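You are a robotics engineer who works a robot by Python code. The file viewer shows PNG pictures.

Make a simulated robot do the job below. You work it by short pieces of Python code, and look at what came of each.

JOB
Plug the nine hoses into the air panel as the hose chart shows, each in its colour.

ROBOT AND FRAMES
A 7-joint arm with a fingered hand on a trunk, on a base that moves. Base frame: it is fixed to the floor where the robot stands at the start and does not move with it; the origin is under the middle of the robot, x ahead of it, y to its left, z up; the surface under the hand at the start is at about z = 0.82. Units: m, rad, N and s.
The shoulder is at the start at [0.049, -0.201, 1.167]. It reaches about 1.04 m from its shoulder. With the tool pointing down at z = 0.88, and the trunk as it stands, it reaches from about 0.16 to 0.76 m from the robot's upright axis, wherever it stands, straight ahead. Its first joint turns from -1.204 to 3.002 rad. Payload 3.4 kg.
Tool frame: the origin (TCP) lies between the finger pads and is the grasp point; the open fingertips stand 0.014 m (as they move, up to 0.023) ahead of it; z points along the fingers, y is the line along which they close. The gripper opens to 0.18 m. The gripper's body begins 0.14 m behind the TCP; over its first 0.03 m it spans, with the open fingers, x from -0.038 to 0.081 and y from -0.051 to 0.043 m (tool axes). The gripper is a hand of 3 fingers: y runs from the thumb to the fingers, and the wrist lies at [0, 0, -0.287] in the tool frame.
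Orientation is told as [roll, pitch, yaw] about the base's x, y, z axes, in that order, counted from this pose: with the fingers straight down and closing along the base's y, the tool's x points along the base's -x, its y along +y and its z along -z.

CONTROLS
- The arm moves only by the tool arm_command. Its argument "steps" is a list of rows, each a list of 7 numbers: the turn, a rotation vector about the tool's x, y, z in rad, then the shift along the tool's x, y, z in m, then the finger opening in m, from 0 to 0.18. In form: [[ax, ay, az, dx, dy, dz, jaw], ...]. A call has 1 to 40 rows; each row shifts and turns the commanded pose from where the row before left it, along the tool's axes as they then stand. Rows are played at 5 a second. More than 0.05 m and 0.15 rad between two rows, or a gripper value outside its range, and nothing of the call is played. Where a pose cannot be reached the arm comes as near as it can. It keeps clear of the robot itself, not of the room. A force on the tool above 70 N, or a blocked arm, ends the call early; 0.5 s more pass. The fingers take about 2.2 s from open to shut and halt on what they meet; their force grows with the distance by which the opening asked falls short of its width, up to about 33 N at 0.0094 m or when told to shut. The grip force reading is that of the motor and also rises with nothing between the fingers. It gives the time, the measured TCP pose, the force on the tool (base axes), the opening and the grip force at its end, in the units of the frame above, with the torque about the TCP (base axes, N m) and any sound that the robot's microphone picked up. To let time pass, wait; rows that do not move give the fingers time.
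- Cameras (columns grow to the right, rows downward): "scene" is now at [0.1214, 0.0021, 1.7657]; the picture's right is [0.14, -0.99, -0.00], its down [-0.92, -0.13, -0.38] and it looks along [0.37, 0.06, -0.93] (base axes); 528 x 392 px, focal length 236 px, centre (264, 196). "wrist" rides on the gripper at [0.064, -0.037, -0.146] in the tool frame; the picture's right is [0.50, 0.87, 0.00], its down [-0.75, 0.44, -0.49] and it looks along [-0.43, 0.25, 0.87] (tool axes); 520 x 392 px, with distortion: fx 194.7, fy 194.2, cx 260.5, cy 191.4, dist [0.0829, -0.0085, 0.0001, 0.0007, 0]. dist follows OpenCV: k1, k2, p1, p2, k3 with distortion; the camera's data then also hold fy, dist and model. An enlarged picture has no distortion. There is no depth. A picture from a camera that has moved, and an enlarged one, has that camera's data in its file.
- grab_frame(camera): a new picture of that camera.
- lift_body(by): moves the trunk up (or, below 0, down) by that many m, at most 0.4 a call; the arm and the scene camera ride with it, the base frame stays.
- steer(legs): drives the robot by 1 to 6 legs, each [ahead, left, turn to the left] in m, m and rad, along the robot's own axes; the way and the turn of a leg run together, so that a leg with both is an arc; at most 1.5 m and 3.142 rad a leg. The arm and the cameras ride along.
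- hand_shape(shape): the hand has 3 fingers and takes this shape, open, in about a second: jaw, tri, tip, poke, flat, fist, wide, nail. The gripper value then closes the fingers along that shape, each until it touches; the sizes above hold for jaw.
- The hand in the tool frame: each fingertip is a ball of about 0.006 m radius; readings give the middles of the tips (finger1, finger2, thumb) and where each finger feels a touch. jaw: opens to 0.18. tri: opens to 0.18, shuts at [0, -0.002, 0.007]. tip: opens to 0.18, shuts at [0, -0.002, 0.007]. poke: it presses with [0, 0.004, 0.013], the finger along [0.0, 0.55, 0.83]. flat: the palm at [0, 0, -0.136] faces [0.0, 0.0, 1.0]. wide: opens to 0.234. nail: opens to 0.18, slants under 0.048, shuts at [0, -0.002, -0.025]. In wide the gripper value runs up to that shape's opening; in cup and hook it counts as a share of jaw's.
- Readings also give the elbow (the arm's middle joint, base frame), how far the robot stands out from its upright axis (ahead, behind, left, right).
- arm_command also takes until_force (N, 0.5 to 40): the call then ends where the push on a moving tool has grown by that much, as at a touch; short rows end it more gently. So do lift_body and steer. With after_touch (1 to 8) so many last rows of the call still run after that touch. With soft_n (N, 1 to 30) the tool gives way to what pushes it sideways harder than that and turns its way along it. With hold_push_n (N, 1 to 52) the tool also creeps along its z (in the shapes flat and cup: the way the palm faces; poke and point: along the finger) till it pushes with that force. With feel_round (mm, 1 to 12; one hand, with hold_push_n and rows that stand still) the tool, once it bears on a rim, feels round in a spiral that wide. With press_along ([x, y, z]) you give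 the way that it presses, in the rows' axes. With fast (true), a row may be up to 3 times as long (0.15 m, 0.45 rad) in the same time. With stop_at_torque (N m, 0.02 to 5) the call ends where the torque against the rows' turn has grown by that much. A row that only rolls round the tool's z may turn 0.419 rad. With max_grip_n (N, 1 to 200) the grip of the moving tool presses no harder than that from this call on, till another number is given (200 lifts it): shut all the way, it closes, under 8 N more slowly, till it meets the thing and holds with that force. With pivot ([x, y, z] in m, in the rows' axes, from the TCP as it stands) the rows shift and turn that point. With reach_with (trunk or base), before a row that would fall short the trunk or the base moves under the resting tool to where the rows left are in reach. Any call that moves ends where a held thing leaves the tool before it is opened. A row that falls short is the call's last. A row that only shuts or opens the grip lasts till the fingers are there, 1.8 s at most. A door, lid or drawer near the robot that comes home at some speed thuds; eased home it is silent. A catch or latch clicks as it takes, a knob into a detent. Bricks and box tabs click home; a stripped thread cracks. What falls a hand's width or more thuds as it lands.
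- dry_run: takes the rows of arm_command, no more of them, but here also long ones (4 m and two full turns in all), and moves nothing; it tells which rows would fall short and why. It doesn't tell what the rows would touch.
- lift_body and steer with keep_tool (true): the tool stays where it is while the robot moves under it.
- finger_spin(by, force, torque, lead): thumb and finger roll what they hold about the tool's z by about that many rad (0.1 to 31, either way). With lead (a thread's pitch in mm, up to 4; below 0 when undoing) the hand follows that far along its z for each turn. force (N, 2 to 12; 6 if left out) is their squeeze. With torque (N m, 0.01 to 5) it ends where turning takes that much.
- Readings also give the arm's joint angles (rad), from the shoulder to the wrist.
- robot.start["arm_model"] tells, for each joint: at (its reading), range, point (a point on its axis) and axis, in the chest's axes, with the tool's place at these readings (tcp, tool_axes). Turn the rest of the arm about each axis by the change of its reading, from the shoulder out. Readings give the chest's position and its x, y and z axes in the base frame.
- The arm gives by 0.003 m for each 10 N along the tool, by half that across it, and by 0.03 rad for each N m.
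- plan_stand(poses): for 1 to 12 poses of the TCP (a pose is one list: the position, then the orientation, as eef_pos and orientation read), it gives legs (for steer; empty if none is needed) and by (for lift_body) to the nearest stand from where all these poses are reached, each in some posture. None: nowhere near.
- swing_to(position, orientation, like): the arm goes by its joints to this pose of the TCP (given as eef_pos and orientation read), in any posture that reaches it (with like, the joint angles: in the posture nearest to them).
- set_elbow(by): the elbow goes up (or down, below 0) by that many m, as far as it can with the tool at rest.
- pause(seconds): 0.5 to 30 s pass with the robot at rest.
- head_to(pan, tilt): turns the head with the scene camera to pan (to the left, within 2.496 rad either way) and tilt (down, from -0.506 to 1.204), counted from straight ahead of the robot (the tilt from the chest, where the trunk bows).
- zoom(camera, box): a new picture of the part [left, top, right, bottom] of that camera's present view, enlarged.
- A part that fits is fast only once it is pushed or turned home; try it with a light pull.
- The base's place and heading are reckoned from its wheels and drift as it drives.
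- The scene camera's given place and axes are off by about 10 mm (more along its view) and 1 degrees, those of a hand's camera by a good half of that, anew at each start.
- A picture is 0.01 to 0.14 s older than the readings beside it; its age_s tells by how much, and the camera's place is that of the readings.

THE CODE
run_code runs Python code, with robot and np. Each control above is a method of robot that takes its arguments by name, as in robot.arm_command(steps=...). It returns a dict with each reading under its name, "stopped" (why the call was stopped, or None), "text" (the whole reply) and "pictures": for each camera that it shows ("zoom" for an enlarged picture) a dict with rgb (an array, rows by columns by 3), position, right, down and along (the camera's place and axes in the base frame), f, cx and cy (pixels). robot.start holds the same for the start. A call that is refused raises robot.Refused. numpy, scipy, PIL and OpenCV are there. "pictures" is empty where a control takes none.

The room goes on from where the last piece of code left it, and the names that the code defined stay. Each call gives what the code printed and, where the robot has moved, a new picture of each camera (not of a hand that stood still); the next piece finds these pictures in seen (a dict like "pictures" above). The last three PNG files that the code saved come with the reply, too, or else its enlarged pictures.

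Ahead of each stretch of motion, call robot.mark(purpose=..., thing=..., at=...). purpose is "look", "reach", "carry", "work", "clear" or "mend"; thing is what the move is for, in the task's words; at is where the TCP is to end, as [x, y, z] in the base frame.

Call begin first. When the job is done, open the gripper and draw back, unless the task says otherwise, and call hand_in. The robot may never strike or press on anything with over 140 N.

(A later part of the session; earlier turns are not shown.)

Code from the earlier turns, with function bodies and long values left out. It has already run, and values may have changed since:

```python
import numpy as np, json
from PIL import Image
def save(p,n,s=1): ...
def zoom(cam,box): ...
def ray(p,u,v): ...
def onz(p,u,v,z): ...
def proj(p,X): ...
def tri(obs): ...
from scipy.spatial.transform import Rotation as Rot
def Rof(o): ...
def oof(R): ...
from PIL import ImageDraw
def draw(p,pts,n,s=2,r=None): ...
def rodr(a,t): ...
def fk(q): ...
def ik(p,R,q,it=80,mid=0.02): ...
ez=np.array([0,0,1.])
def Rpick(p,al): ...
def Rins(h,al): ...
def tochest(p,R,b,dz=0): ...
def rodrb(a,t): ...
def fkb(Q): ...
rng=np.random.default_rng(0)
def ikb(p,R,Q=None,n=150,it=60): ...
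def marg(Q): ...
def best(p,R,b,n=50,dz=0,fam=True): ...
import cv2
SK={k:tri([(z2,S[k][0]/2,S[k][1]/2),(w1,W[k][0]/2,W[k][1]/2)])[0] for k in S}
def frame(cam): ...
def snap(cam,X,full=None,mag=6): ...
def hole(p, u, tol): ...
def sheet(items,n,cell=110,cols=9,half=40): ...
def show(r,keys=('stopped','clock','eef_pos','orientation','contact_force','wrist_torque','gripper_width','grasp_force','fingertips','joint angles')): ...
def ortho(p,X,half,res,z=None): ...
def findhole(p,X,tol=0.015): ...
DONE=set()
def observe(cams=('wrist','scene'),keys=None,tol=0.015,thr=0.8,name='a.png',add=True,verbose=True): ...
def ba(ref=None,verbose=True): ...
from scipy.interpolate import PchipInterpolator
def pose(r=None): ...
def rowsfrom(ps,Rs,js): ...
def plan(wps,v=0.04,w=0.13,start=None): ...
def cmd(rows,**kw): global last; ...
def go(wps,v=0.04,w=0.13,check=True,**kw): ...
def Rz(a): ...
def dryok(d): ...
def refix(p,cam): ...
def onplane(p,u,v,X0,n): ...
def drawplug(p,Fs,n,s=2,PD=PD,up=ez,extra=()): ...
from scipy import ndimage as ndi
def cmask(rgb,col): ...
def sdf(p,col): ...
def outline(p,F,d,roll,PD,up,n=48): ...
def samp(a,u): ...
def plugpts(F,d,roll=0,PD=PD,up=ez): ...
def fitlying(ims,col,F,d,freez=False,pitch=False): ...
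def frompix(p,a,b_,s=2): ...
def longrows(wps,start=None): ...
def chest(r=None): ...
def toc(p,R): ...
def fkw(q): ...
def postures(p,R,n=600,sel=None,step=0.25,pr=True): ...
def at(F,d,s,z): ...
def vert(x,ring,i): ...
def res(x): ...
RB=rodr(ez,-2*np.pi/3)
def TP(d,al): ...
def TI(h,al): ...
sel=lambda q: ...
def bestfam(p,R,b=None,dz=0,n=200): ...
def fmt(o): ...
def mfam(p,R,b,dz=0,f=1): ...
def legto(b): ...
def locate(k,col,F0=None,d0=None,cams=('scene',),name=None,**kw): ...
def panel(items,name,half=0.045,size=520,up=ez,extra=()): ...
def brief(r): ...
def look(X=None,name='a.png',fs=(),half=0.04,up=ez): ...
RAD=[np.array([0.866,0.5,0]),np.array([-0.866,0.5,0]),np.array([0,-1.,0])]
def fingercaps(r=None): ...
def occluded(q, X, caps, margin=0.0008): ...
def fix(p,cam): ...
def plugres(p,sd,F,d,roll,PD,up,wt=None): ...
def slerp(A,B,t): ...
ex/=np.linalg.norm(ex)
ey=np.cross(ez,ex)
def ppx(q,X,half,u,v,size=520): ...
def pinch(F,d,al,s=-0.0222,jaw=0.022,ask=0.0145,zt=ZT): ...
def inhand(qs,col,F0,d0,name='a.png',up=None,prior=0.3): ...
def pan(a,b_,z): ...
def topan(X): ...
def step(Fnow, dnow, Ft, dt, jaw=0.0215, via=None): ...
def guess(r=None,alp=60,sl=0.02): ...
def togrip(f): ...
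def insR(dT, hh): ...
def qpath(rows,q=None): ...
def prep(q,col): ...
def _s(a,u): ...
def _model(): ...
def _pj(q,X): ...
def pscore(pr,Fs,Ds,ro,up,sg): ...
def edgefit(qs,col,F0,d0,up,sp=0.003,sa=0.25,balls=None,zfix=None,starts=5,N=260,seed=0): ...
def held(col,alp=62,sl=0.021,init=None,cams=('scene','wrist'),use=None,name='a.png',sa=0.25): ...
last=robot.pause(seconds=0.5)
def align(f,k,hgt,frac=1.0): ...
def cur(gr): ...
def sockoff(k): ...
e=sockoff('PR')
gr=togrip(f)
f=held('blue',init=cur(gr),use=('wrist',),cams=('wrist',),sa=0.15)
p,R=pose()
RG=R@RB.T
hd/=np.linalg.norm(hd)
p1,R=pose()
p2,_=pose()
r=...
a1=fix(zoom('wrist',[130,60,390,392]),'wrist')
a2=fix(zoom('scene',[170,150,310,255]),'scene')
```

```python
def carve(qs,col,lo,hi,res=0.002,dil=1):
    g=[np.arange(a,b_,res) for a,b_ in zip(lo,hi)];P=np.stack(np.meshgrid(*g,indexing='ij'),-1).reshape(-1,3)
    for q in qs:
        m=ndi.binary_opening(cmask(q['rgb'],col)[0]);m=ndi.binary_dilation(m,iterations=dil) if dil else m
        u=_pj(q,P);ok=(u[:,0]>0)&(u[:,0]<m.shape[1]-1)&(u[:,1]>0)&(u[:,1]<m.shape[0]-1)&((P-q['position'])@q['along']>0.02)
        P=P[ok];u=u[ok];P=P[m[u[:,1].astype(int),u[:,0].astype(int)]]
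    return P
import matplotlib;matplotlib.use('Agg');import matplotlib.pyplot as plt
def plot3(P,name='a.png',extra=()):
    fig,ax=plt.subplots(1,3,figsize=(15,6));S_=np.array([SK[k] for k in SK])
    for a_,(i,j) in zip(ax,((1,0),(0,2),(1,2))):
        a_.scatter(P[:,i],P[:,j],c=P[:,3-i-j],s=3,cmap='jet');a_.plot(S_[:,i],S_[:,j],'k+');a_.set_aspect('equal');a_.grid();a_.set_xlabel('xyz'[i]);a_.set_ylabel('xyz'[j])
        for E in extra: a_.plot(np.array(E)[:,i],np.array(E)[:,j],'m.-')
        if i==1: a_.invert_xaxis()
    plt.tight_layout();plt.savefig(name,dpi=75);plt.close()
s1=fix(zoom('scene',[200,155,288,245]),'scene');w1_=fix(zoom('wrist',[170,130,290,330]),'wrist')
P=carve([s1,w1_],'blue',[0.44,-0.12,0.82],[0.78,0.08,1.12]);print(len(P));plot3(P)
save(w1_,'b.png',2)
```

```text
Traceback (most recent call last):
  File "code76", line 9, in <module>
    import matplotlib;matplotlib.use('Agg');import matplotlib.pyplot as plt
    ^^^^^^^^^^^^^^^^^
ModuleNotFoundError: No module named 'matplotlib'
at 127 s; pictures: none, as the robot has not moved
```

```python
def plot3(P,name='a.png',extra=(),lo=None,hi=None,size=480):
    S_=np.array([SK[k] for k in SK]);lo=P.min(0)-0.03 if lo is None else np.array(lo);hi=P.max(0)+0.03 if hi is None else np.array(hi)
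    W_=Image.new('RGB',(size*3,size),'white');sc=size/(hi-lo).max();c=(lo+hi)/2
    for n,(i,j) in enumerate(((1,0),(0,2),(1,2))):
        im=Image.new('RGB',(size,size),'white');dr=ImageDraw.Draw(im);sg=-1 if i==1 else 1
        f=lambda X:(size/2+sg*(X[i]-c[i])*sc,size/2-(X[j]-c[j])*sc)
        for g in np.arange(-1,1.5,0.05):
            X=np.full(3,g);u,v=f(X);dr.line([(u,0),(u,size)],fill=(220,220,220));dr.line([(0,v),(size,v)],fill=(220,220,220));dr.text((u+2,size-12),'%s%.2f'%('xyz'[i],g),fill='black');dr.text((2,v),'%s%.2f'%('xyz'[j],g),fill='black')
        k=3-i-j;t=((P[:,k]-P[:,k].min())/(np.ptp(P[:,k])+1e-9)*255).astype(np.uint8);col=cv2.applyColorMap(t[:,None],cv2.COLORMAP_JET)[:,0,::-1]
        for X,cc in zip(P,col): u,v=f(X);dr.rectangle([u-1,v-1,u+1,v+1],fill=tuple(int(a) for a in cc))
        for X in S_: u,v=f(X);dr.ellipse([u-3,v-3,u+3,v+3],outline='black')
        for E in extra: dr.line([f(X) for X in E],fill='magenta',width=2)
        dr.rectangle([0,0,size-1,size-1],outline='black');W_.paste(im,(n*size,0))
    W_.save(name)
s1=fix(zoom('scene',[200,155,288,245]),'scene');w1_=fix(zoom('wrist',[170,130,290,330]),'wrist')
P=carve([s1,w1_],'blue',[0.44,-0.12,0.82],[0.78,0.08,1.12]);print(len(P));plot3(P,lo=[0.44,-0.12,0.82],hi=[0.78,0.08,1.12])
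save(w1_,'b.png',2)
```

```text
21104
at 127 s; pictures: a.png, b.png
```

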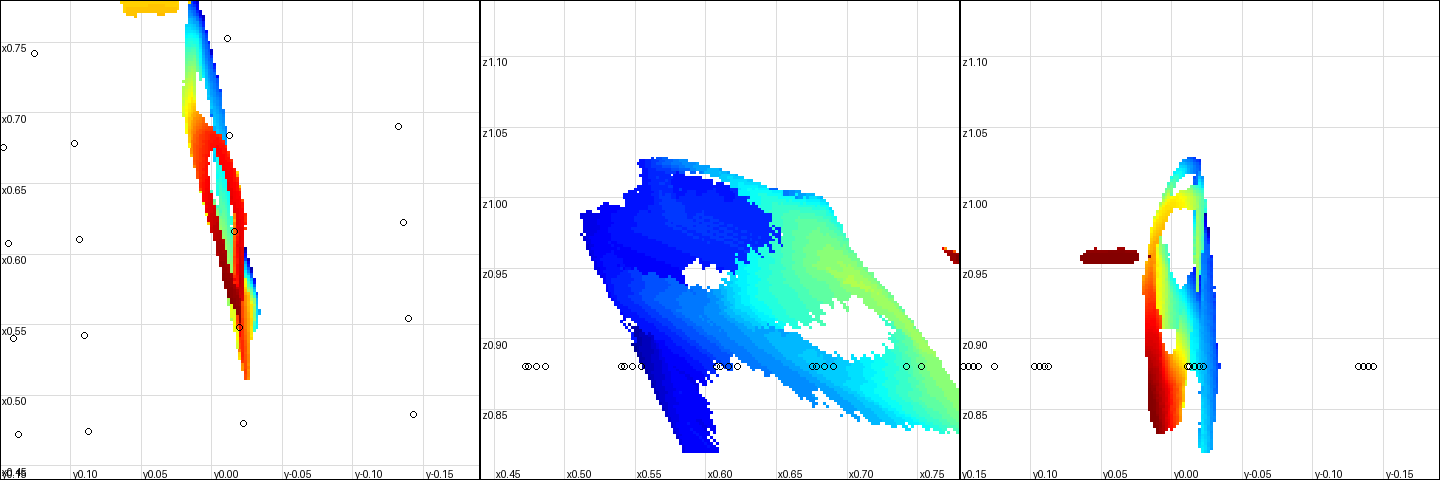

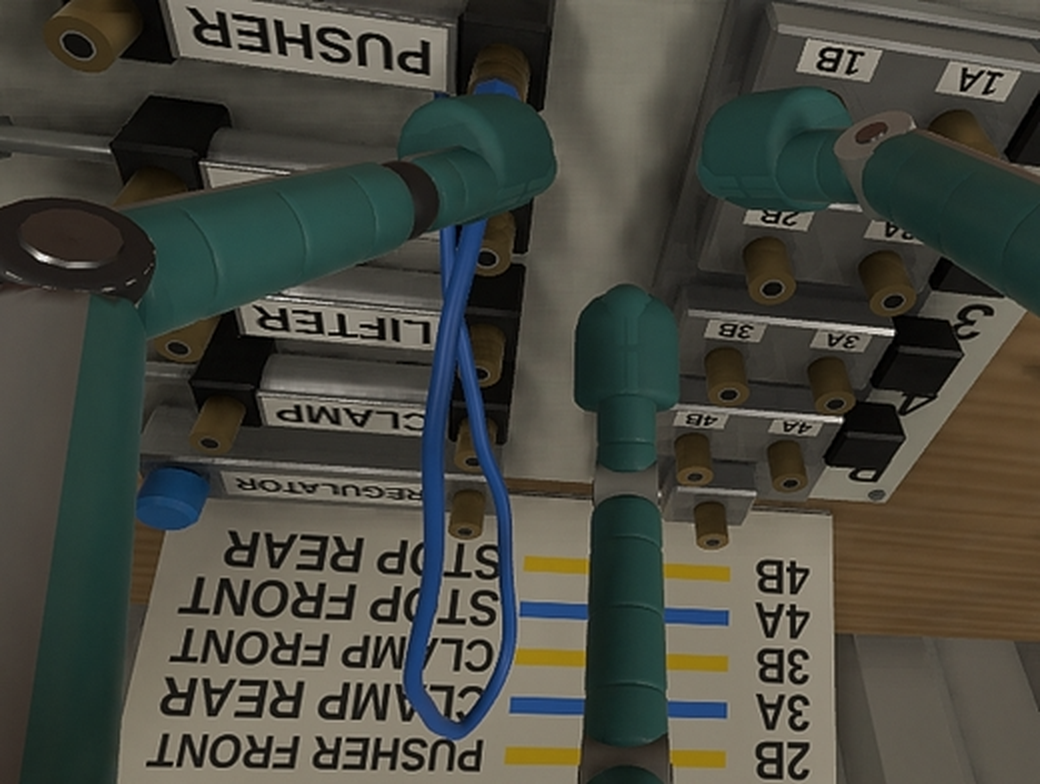

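```python
def tiltto(R,z):
    z=np.array(z,float);z/=np.linalg.norm(z);ax_=np.cross(R[:,2],z);s=np.linalg.norm(ax_)
    return rodr(ax_/s,np.arctan2(s,R[:,2]@z))@R
p,R=pose();R2=tiltto(R,[-0.15,-0.45,-0.87])
robot.mark(purpose='reach',thing='blue hose, second plug',at=[0.56,0.07,0.945])
r=go([([0.475,0.065,0.975],slerp(R,R2,0.4),None),([0.56,0.07,0.945],R2,None)],v=0.035);brief(r)
w2_=fix(frame('wrist'),'wrist')
w2_=fix(zoom('wrist',[60,60,330,392]),'wrist');save(w2_,'b.png',2)
P=carve([s1,w1_,w2_],'blue',[0.44,-0.12,0.82],[0.78,0.08,1.12]);print(len(P));plot3(P,lo=[0.44,-0.12,0.82],hi=[0.78,0.08,1.12])
```

```text
went 6 rows; err mm [ 0.   0.  -0.1] deg [ 0.1 -0.1 -0. ] F [-0.5, 0.5, 0.7] stop None q [1.89, -0.009, -1.894, 1.077, 2.018, -1.897, 0.206]
  p [0.56, 0.07, 0.9449] F [-0.5, 0.5, 0.7] T [0.02, 0.03, 0.01] w 0.0351 g 0.0
  tipsG [[0.7, -23.0, 6.2], [19.9, 12.9, 7.8], [-20.3, 12.1, 7.0]]
2183
at 129 s; pictures: scene, wrist, b.png, a.png
```

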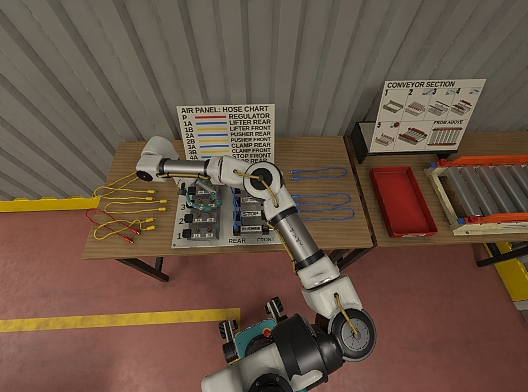

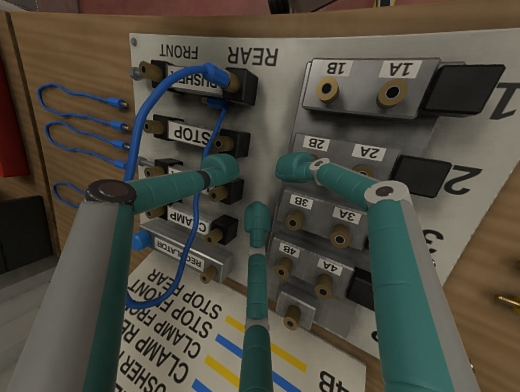

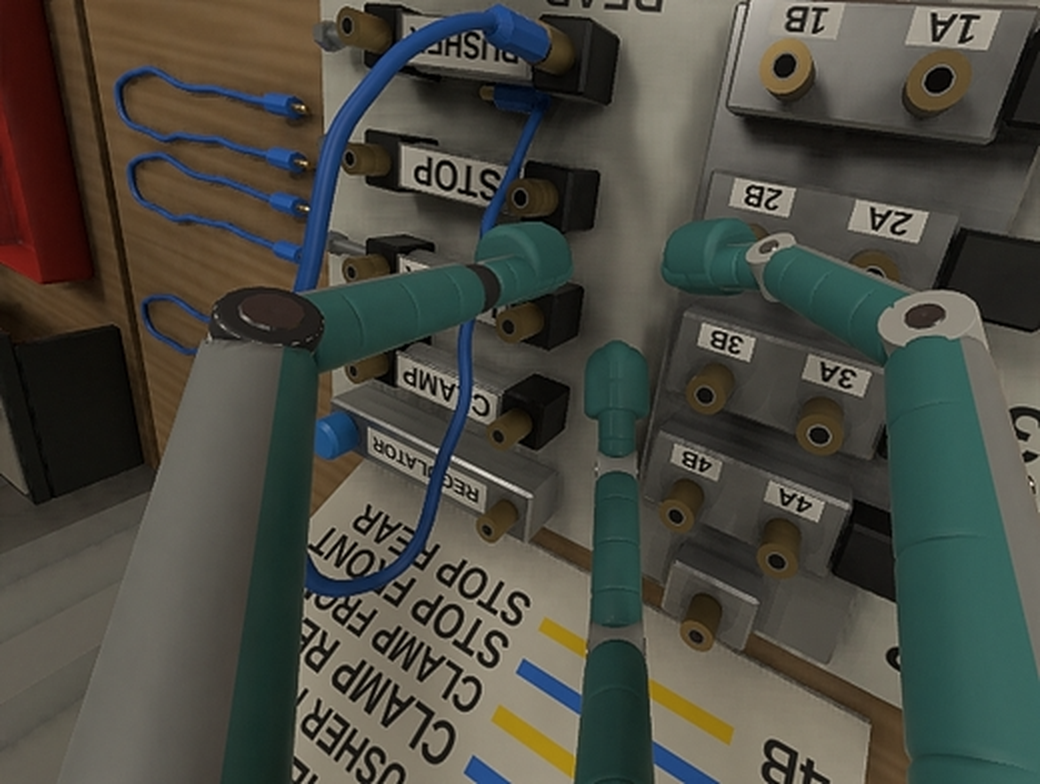

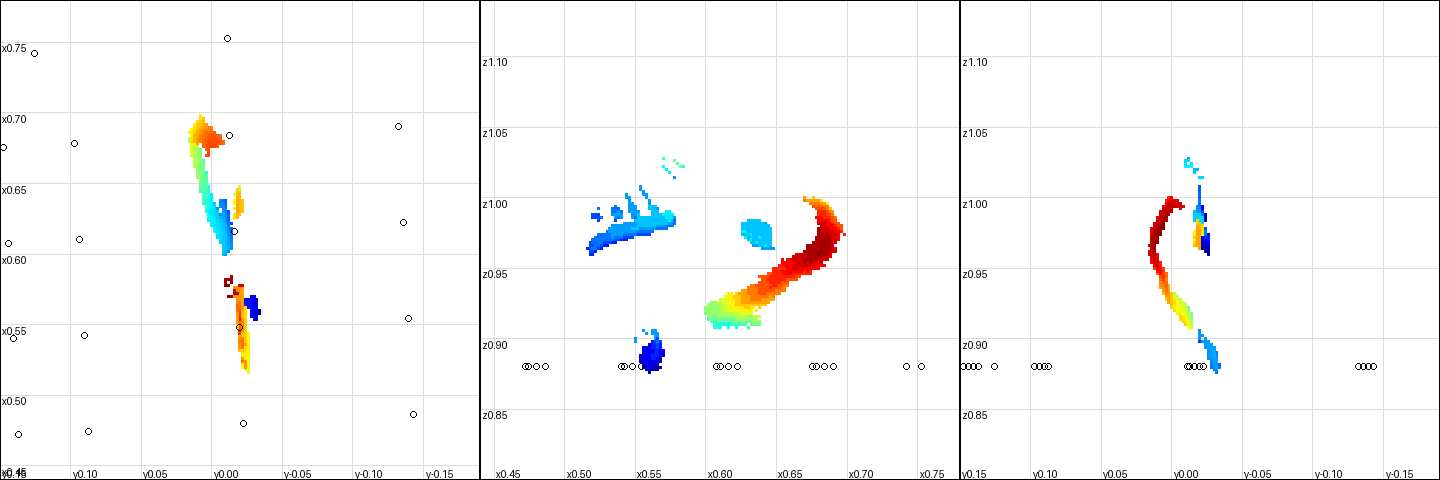

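```python
w3_=fix(zoom('wrist',[170,55,270,165]),'wrist');save(w3_,'b.png',2)
s2=fix(snap('scene',np.array([0.54,-0.03,0.87])),'scene');save(s2,'c.png',2)
P=carve([s2,w2_],'blue',[0.44,-0.12,0.82],[0.72,0.04,1.02],res=0.0015,dil=0);print(len(P));plot3(P,lo=[0.44,-0.12,0.82],hi=[0.72,0.04,1.02])
```

```text
11907
at 129 s; pictures: b.png, c.png, a.png
```

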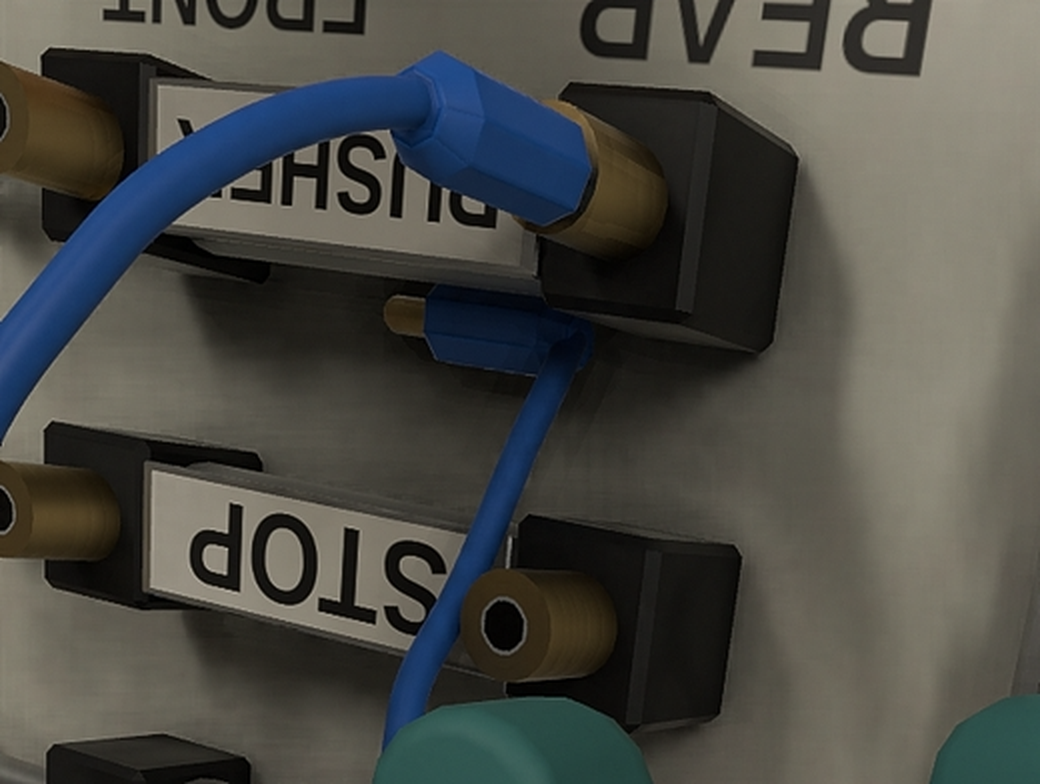

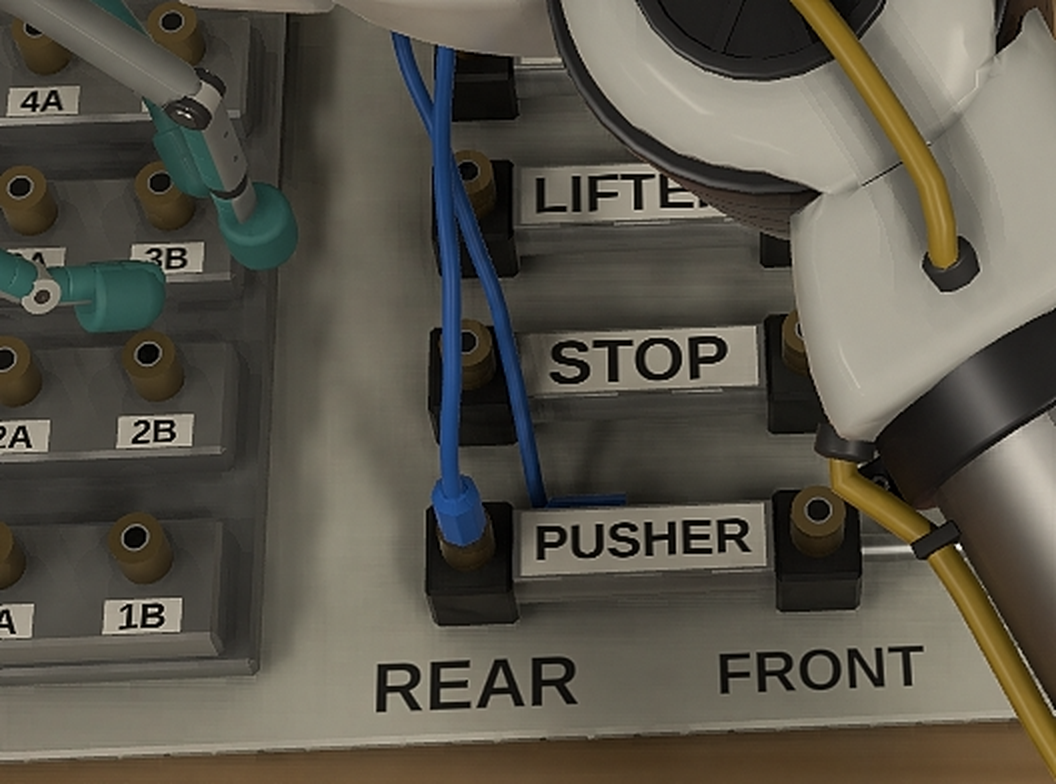

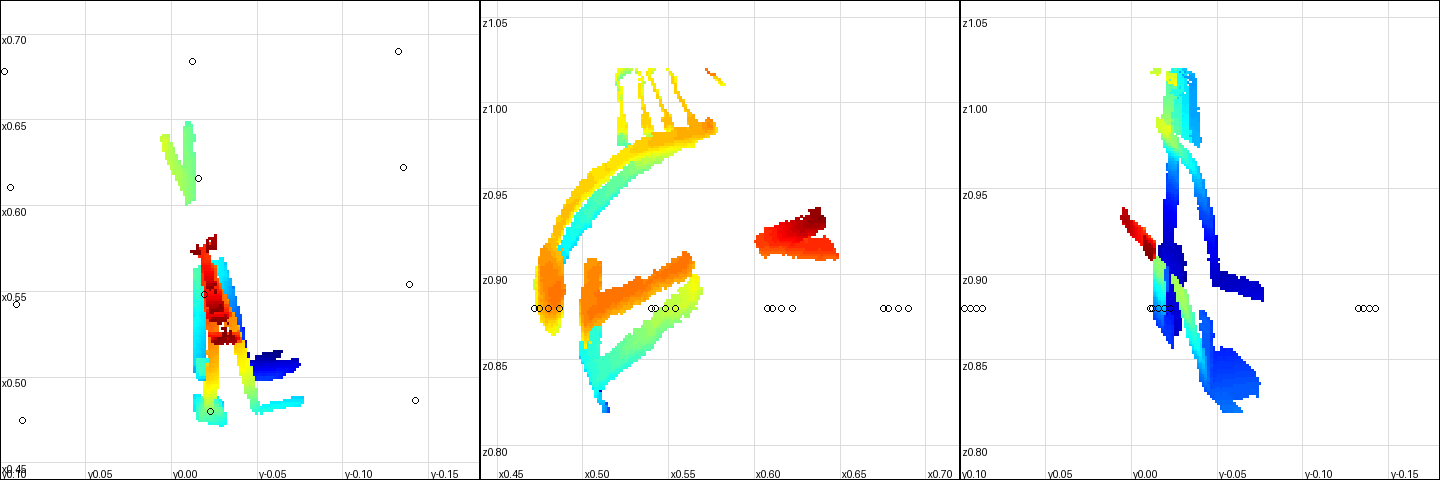

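```python
def refine(P,pts,rad=0.008,it=4):
    pts=np.array(pts,float)
    for _ in range(it):
        for i in range(len(pts)):
            t=pts[min(i+1,len(pts)-1)]-pts[max(i-1,0)];t/=np.linalg.norm(t);D=P-pts[i];m=(np.linalg.norm(D,axis=1)<rad)&(np.abs(D@t)<0.003)
            if m.sum()>4: e=D[m].mean(0);pts[i]+=e-(e@t)*t
    return pts
leg2=refine(P,[[0.52,-0.042,0.848],[0.535,-0.037,0.861],[0.55,-0.032,0.875],[0.563,-0.028,0.888],[0.61,-0.008,0.92],[0.625,-0.001,0.927],[0.635,0.003,0.933]]);print(leg2.round(4))
leg1=refine(P,[[0.482,-0.023,0.92],[0.495,-0.023,0.947],[0.52,-0.022,0.969],[0.545,-0.021,0.98],[0.565,-0.02,0.985]]);print(leg1.round(4))
def dens(pts,st_=0.004):
    pts=np.array(pts);s=np.r_[0,np.cumsum(np.linalg.norm(np.diff(pts,axis=0),axis=1))];return PchipInterpolator(s,pts)(np.arange(0,s[-1],st_))
H2=dens(np.vstack([leg2,[[0.66,0.009,0.948],[0.685,0.012,0.965],[0.688,0.005,0.988]]]));H1=dens(np.vstack([leg1,[[0.6,-0.019,0.989],[0.64,-0.016,0.994],[0.675,-0.005,0.997]]]))
def handcaps(p,R,jaw):
    rr=jaw/2+0.006
    fake={'eef_pos':p,'orientation':oof(R),'fingertips':[rr*rh+0.007*ez for rh in RAD]}
    caps=fingercaps(fake)
    caps+=[(p+R@[0,0,-0.185],p+R@[0,0,-0.28],0.05),(p+R@[0.064,-0.037,-0.16],p+R@[0.064,-0.037,-0.165],0.024)]
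    return caps
def capdist(caps,X):
    X=np.atleast_2d(X);best_=np.full(len(X),9.)
    for a,b_,r_ in caps:
        e=b_-a;s=np.clip((X-a)@e/(e@e),0,1);best_=np.minimum(best_,np.linalg.norm(X-a-s[:,None]*e,axis=1)-r_)
    return best_
def panelpts():
    P=[]
    def box(a0,a1,b0,b1,z):
        g=np.stack(np.meshgrid(np.arange(a0,a1+1e-6,0.004),np.arange(b0,b1+1e-6,0.004)),-1).reshape(-1,2);P.extend(np.c_[SK['PF'][:2]+g[:,:1]*ex[:2]+g[:,1:]*ey[:2],np.full(len(g),z)])
    t=np.arange(12)*np.pi/6;ring=np.c_[np.cos(t),np.sin(t),0*t]
    for k in SK:
        for z in (0,-0.006,-0.012): P.extend(SK[k]+0.009*ring+z*ez)
        P.append(SK[k])
        if k in DONE:
            for z in np.arange(0.004,0.034,0.005): P.extend(SK[k]+0.008*ring+z*ez)
    for i in range(4):
        a=0.068*i;box(a-0.016,a+0.016,-0.016,0.136,0.862);box(a-0.02,a+0.02,0.205,0.305,0.862);box(a-0.018,a+0.018,0.305,0.341,0.866);box(a-0.008,a+0.008,-0.077,-0.016,0.853)
    box(0.255,0.29,-0.06,0.135,0.862);box(0.25,0.29,0.23,0.28,0.862);box(0.258,0.29,-0.052,-0.02,0.89)
    return np.array(P)
PP=panelpts();cands=[]
for xg in (0.585,0.595,0.605):
    i=np.argmin(abs(H2[:,0]-xg));G_=H2[i];t=H2[i-1]-H2[i+1];t/=np.linalg.norm(t);near=PP[np.linalg.norm(PP-G_,axis=1)<0.09]
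    Hs=H2[np.linalg.norm(H2-G_,axis=1)>0.008]
    for zx in (-0.35,-0.2,0,0.15):
        for zy in (-0.6,-0.45,-0.3,0.3,0.5):
            z=np.array([zx,zy,-np.sqrt(1-zx*zx-zy*zy)])
            for yaw in np.radians(np.arange(-60,61,15)):
                Rr=tiltto(R2,z)@rodr(ez,yaw);pp=G_-0.007*z;caps=handcaps(pp,Rr,0.022)
                c=[capdist(caps,H1).min()-0.0025,capdist(caps,Hs).min()-0.0025,capdist(caps,near).min()]
                if t@z>0.6 and c[1]>0.0 and c[2]>0.003: cands.append((min(c[0],c[1]+0.004),xg,zx,zy,np.degrees(yaw),np.round(c,4),pp,Rr,t@z))
cands.sort(key=lambda a:-a[0]);n=0
for c in cands[:80]:
    Q,e=ikb(*toc(c[6],c[7]),Q=np.array(last['joint angles'])[None]+rng.normal(size=(12,7))*0.2,it=25);ok=e<2e-3
    if ok.any():
        q=Q[ok][np.argmax(marg(Q[ok]))];print(c[1:6],round(c[8],2),q.round(2),marg(q).round(2));n+=1
        if n>14: break
```

```text
[[ 0.519  -0.0411  0.8488]
 [ 0.5347 -0.037   0.8613]
 [ 0.5499 -0.0332  0.8755]
 [ 0.563  -0.0291  0.8886]
 [ 0.6116 -0.01    0.9189]
 [ 0.6256 -0.0012  0.926 ]
 [ 0.6363  0.0028  0.9313]]
[[ 0.4832 -0.0221  0.9194]
 [ 0.4972 -0.0238  0.9453]
 [ 0.5218 -0.0244  0.9667]
 [ 0.5471 -0.0245  0.9759]
 [ 0.5648 -0.0205  0.9857]]
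(0.585, -0.35, -0.3, np.float64(-45.0), array([0.0099, 0.005 , 0.0075])) 0.82 [ 1.89  0.28 -1.96  1.22  2.15 -1.76 -0.69] 0.25
(0.595, -0.35, -0.3, np.float64(-45.0), array([0.0112, 0.0049, 0.0102])) 0.8 [ 1.9   0.24 -1.99  1.15  2.17 -1.77 -0.74] 0.24
(0.595, -0.35, -0.6, np.float64(45.0), array([0.0091, 0.0046, 0.0122])) 0.82 [ 1.81 -0.23 -2.57  0.55  2.48 -2.01  0.51] 0.0
(0.585, -0.35, -0.6, np.float64(45.0), array([0.0129, 0.004 , 0.0149])) 0.82 [ 1.81 -0.1  -2.26  0.75  2.25 -2.01  0.68] 0.0
(0.585, -0.2, -0.3, np.float64(-45.0), array([0.0131, 0.0035, 0.0094])) 0.72 [ 1.99  0.31 -2.05  1.43  2.09 -1.61 -0.62] 0.4
(0.595, -0.2, -0.3, np.float64(-45.0), array([0.0136, 0.0032, 0.0124])) 0.7 [ 1.95  0.31 -1.99  1.38  2.05 -1.66 -0.63] 0.35
(0.605, -0.35, -0.3, np.float64(-59.99999999999999), array([0.0072, 0.0044, 0.0183])) 0.79 [ 1.84  0.24 -1.88  1.08  2.08 -1.84 -1.  ] 0.16
(0.605, -0.35, -0.3, np.float64(59.99999999999999), array([0.0072, 0.0044, 0.0183])) 0.79 [ 1.99  0.12 -2.25  1.04  2.38 -1.69  0.96] 0.32
(0.585, -0.35, -0.3, np.float64(-29.999999999999996), array([0.0148, 0.0032, 0.0042])) 0.82 [ 1.95  0.24 -2.09  1.2   2.24 -1.7  -0.48] 0.31
(0.585, -0.2, -0.45, np.float64(-29.999999999999996), array([0.0071, 0.0037, 0.0047])) 0.73 [ 1.93  0.19 -2.04  1.28  2.07 -1.77 -0.37] 0.24
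(0.605, -0.35, -0.3, np.float64(-45.0), array([0.0126, 0.0029, 0.016 ])) 0.79 [ 1.89  0.22 -1.98  1.07  2.16 -1.8  -0.77] 0.21
(0.605, -0.2, -0.3, np.float64(59.99999999999999), array([0.0074, 0.0025, 0.0199])) 0.69 [ 2.04  0.23 -2.15  1.3   2.19 -1.58  1.11] 0.41
(0.605, -0.2, -0.3, np.float64(-59.99999999999999), array([0.0074, 0.0025, 0.0199])) 0.69 [ 1.97  0.27 -2.02  1.31  2.08 -1.66 -0.94] 0.35
(0.585, -0.2, -0.6, np.float64(45.0), array([0.0092, 0.0023, 0.015 ])) 0.73 [ 1.94 -0.02 -2.27  1.07  2.21 -1.83  0.81] 0.18
(0.595, -0.2, -0.3, np.float64(-59.99999999999999), array([0.0063, 0.0027, 0.015 ])) 0.7 [ 1.94  0.32 -1.96  1.38  2.03 -1.67 -0.88] 0.33
at 129 s; pictures: none, as the robot has not moved
```

```python
i=np.argmin(abs(H2[:,0]-0.585));G_=H2[i];z=np.array([-0.3,-0.3,-np.sqrt(1-0.18)]);Rg=tiltto(R2,z)@rodr(ez,np.radians(-45));pg=G_-0.007*z
def pathclear(rows,obs,start=None):
    p,R=start or pose();out=[]
    for r_ in rows:
        p=p+R@np.array(r_[3:6]);R=R@Rot.from_rotvec(r_[:3]).as_matrix();caps=handcaps(p,R,r_[6]);out.append([capdist(caps,o).min() for o in obs])
    return (np.array(out)*1000).round(0)
wps=[(pg-0.04*z+[-0.005,0.015,0],Rg,0.026),(pg-0.004*z,Rg,0.026)]
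print(pathclear(plan(wps,0.02),[H1,H2,PP]).T)
robot.mark(purpose='reach',thing='blue hose, free leg',at=pg.tolist())
r=go(wps,v=0.02);brief(r)
wq=fix(zoom('wrist',[170,90,350,300]),'wrist');sq=fix(snap('scene',G_),'scene')
p,R=pose();C=p+0.007*R[:,2]
panel([(sq,[],C),(wq,[],C)],'a.png',half=0.06,extra=list(H2[::3])+[C])
```

```text
[[45. 34. 23. 13.  3. -6.  1. 12. 15.]
 [62. 50. 39. 30. 22. 18. 17. 10.  8.]
 [44. 46. 48. 52. 57. 52. 46. 30. 10.]]
went 9 rows; err mm [ 0.   1.1 -1.7] deg [-0.3  0.3 -0.1] F [-0.6, 0.4, 0.7] stop None q [1.864, 0.332, -1.824, 1.323, 2.026, -1.798, -0.595]
  p [0.5879, -0.0172, 0.9119] F [-0.6, 0.4, 0.7] T [-0.03, 0.0, 0.0] w 0.0248 g 0.1
  tipsG [[-1.6, -18.6, 6.9], [16.6, 9.3, 6.8], [-16.7, 10.2, 7.5]]
at 131 s; pictures: scene, wrist, a.png
```

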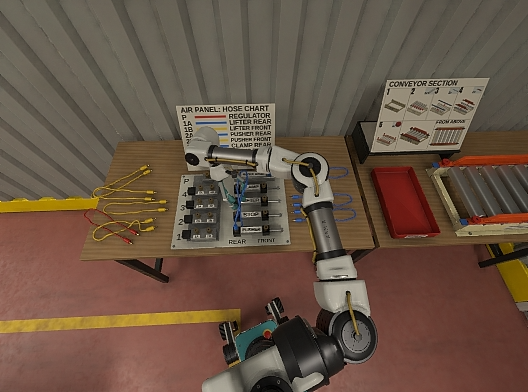

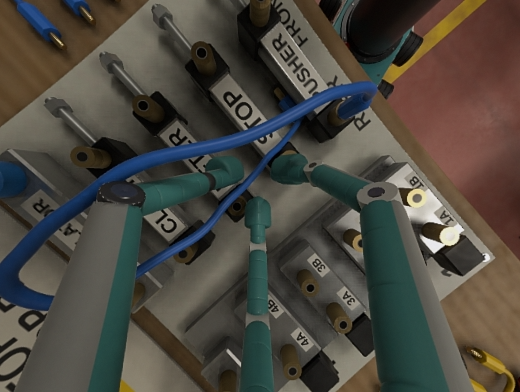

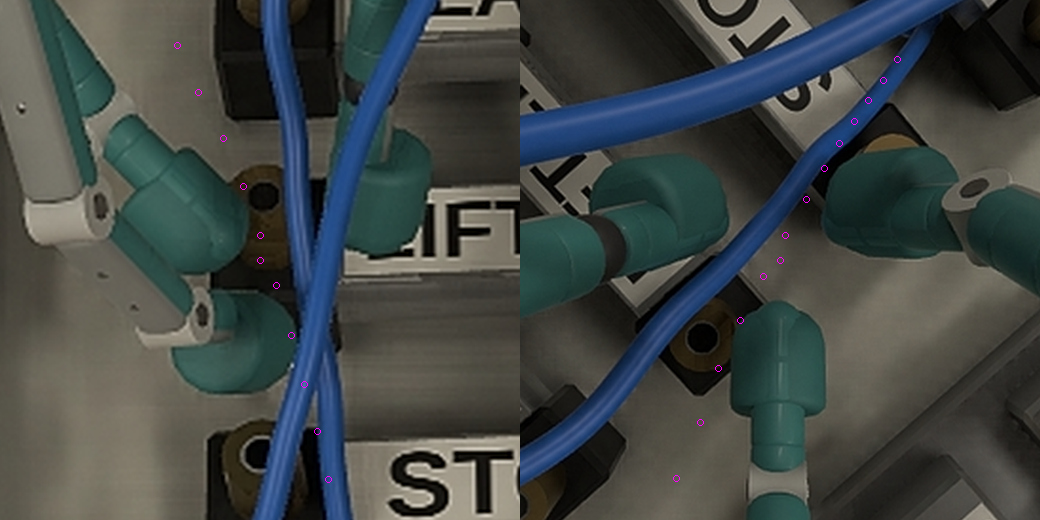

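```python
import time
s=frame('scene');w=frame('wrist')
save(s,'a.png',2.4);save(w,'b.png',2.4)
p,R=pose();look(p,'c.png',half=0.05)
print(p,R,last['fingertips'])
```

```text
[ 0.5879 -0.0172  0.9119] [[-0.86411728 -0.40765593 -0.29515754]
 [-0.3232846   0.8990575  -0.29526712]
 [ 0.38573099 -0.15972553 -0.90868001]] [[0.0169, 0.0079, 0.0069], [-0.0163, 0.0097, 0.0068], [-0.0005, -0.0196, 0.0075]]
at 131 s; pictures: a.png, b.png, c.png
```

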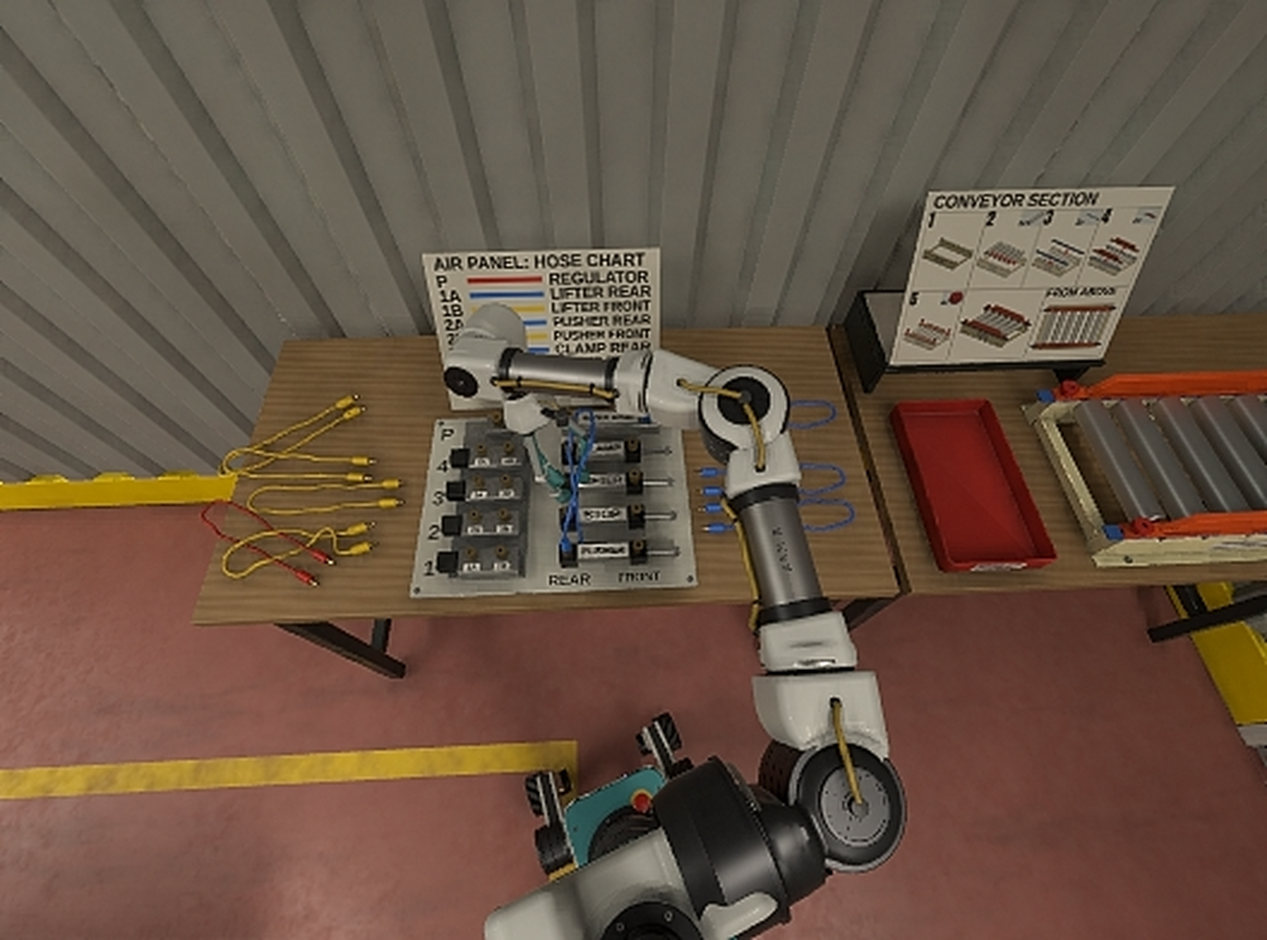

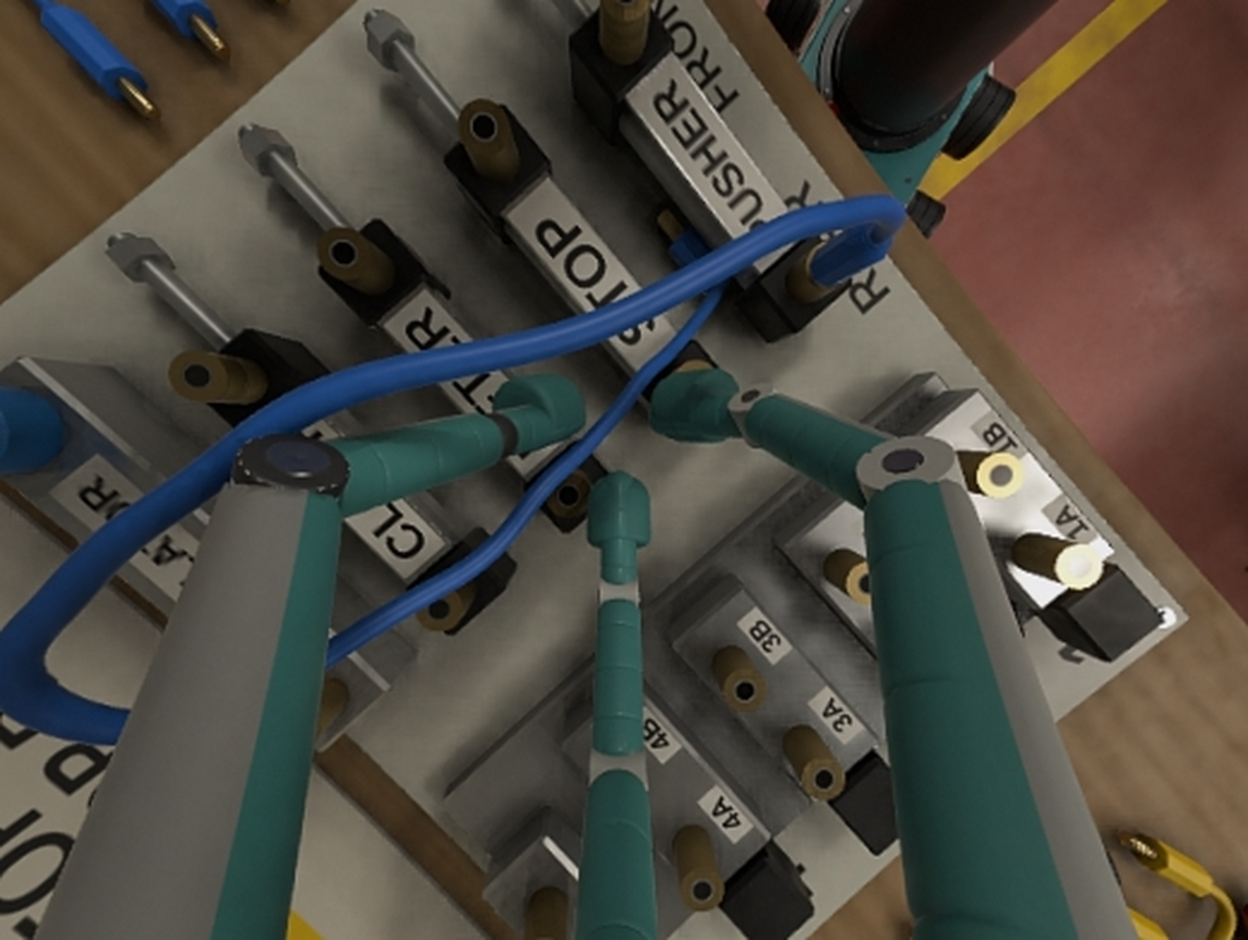

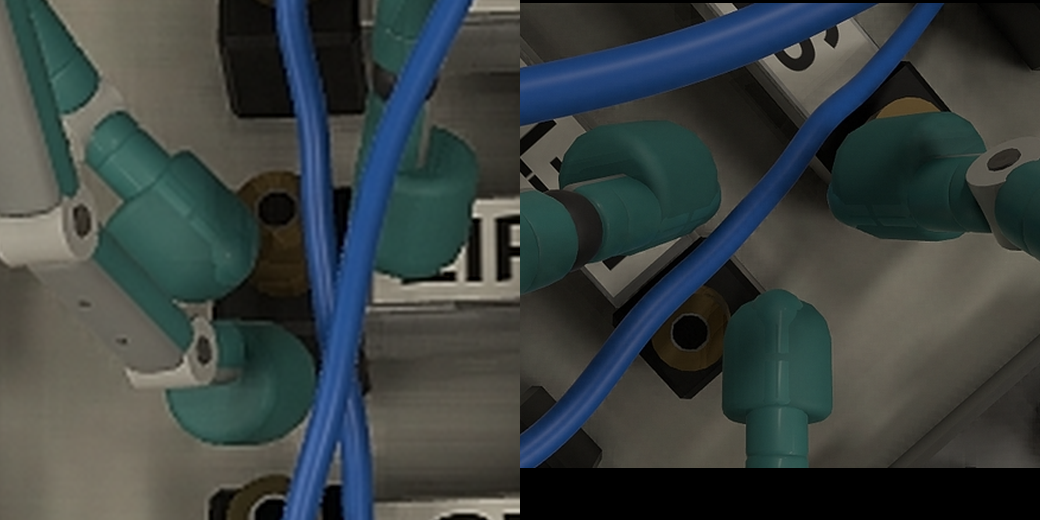

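```python
p,R=pose()
sq=fix(snap('scene',p,mag=5),'scene');wq=fix(snap('wrist',p,mag=2.2),'wrist')
C=carve([sq,wq],'blue',p-[0.09,0.05,0.09],p+[0.06,0.05,0.04],res=0.001,dil=0)
CT=(C-p)@R
for x in np.arange(-0.04,0.061,0.01):
    m=(np.abs(CT[:,0]-x)<0.001)&(np.abs(CT[:,1])<0.03)&(CT[:,2]>-0.02)
    if m.any(): print(round(x,3),m.sum(),(CT[m].mean(0)*1000).round(1),(CT[m].min(0)*1000).round(1),(CT[m].max(0)*1000).round(1),C[m].mean(0).round(4))
plot3(C,'a.png',extra=[[a,b] for a,b,r_ in fingercaps()])
save(sq,'b.png',2);save(wq,'c.png',2)
print(G_,pg)
```

```text
-0.04 1536 [-40.   -9.3  36.9] [-41.  -26.4 -19.9] [-39.    8.4  82.1] [ 0.6154 -0.0236  0.8644]
-0.03 1480 [-30.   -7.3  36.6] [-31.  -24.1 -19.7] [-29.   11.1  85.9] [ 0.606  -0.0249  0.8682]
-0.02 1470 [-20.   -4.9  38. ] [-21.  -23.2 -19.8] [-19.   12.7  89.8] [ 0.596  -0.0264  0.8705]
-0.01 1441 [-10.   -2.1  41.2] [-11.  -22.4 -19.9] [-9.  15.6 93.3] [ 0.5852 -0.028   0.871 ]
0.0 1446 [ 0.   0.6 44.9] [ -1.  -20.3 -20. ] [ 1.  17.4 97.4] [ 0.5744 -0.0299  0.871 ]
0.01 1518 [10.   3.  47.6] [  9.  -16.3 -19.7] [ 11.  20. 101.] [ 0.564  -0.0318  0.872 ]
0.02 1456 [20.   4.  44.2] [ 19.  -14.6 -19.8] [ 21.   21.  104.5] [ 0.556  -0.0331  0.8788]
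0.03 1335 [30.   5.5 42.3] [ 29.  -13.6 -19.9] [ 31.   23.5 108.3] [ 0.5472 -0.0344  0.8841]
0.04 1196 [40.   8.1 46.2] [ 39.  -11.1 -20. ] [ 41.   24.4 114.3] [ 0.5364 -0.0365  0.8841]
0.05 1356 [50.   9.  52.3] [ 49.  -16.1 -19.8] [ 51.   23.3 115. ] [ 0.5256 -0.0407  0.8822]
0.06 1189 [60.   6.4 44.3] [ 59.  -10.7 -16.8] [ 61.   21.8 106.5] [ 0.5204 -0.0439  0.8938]
[ 0.58456733 -0.02157452  0.90360545] [ 0.58666733 -0.01947452  0.90994422]
at 131 s; pictures: a.png, b.png, c.png
```

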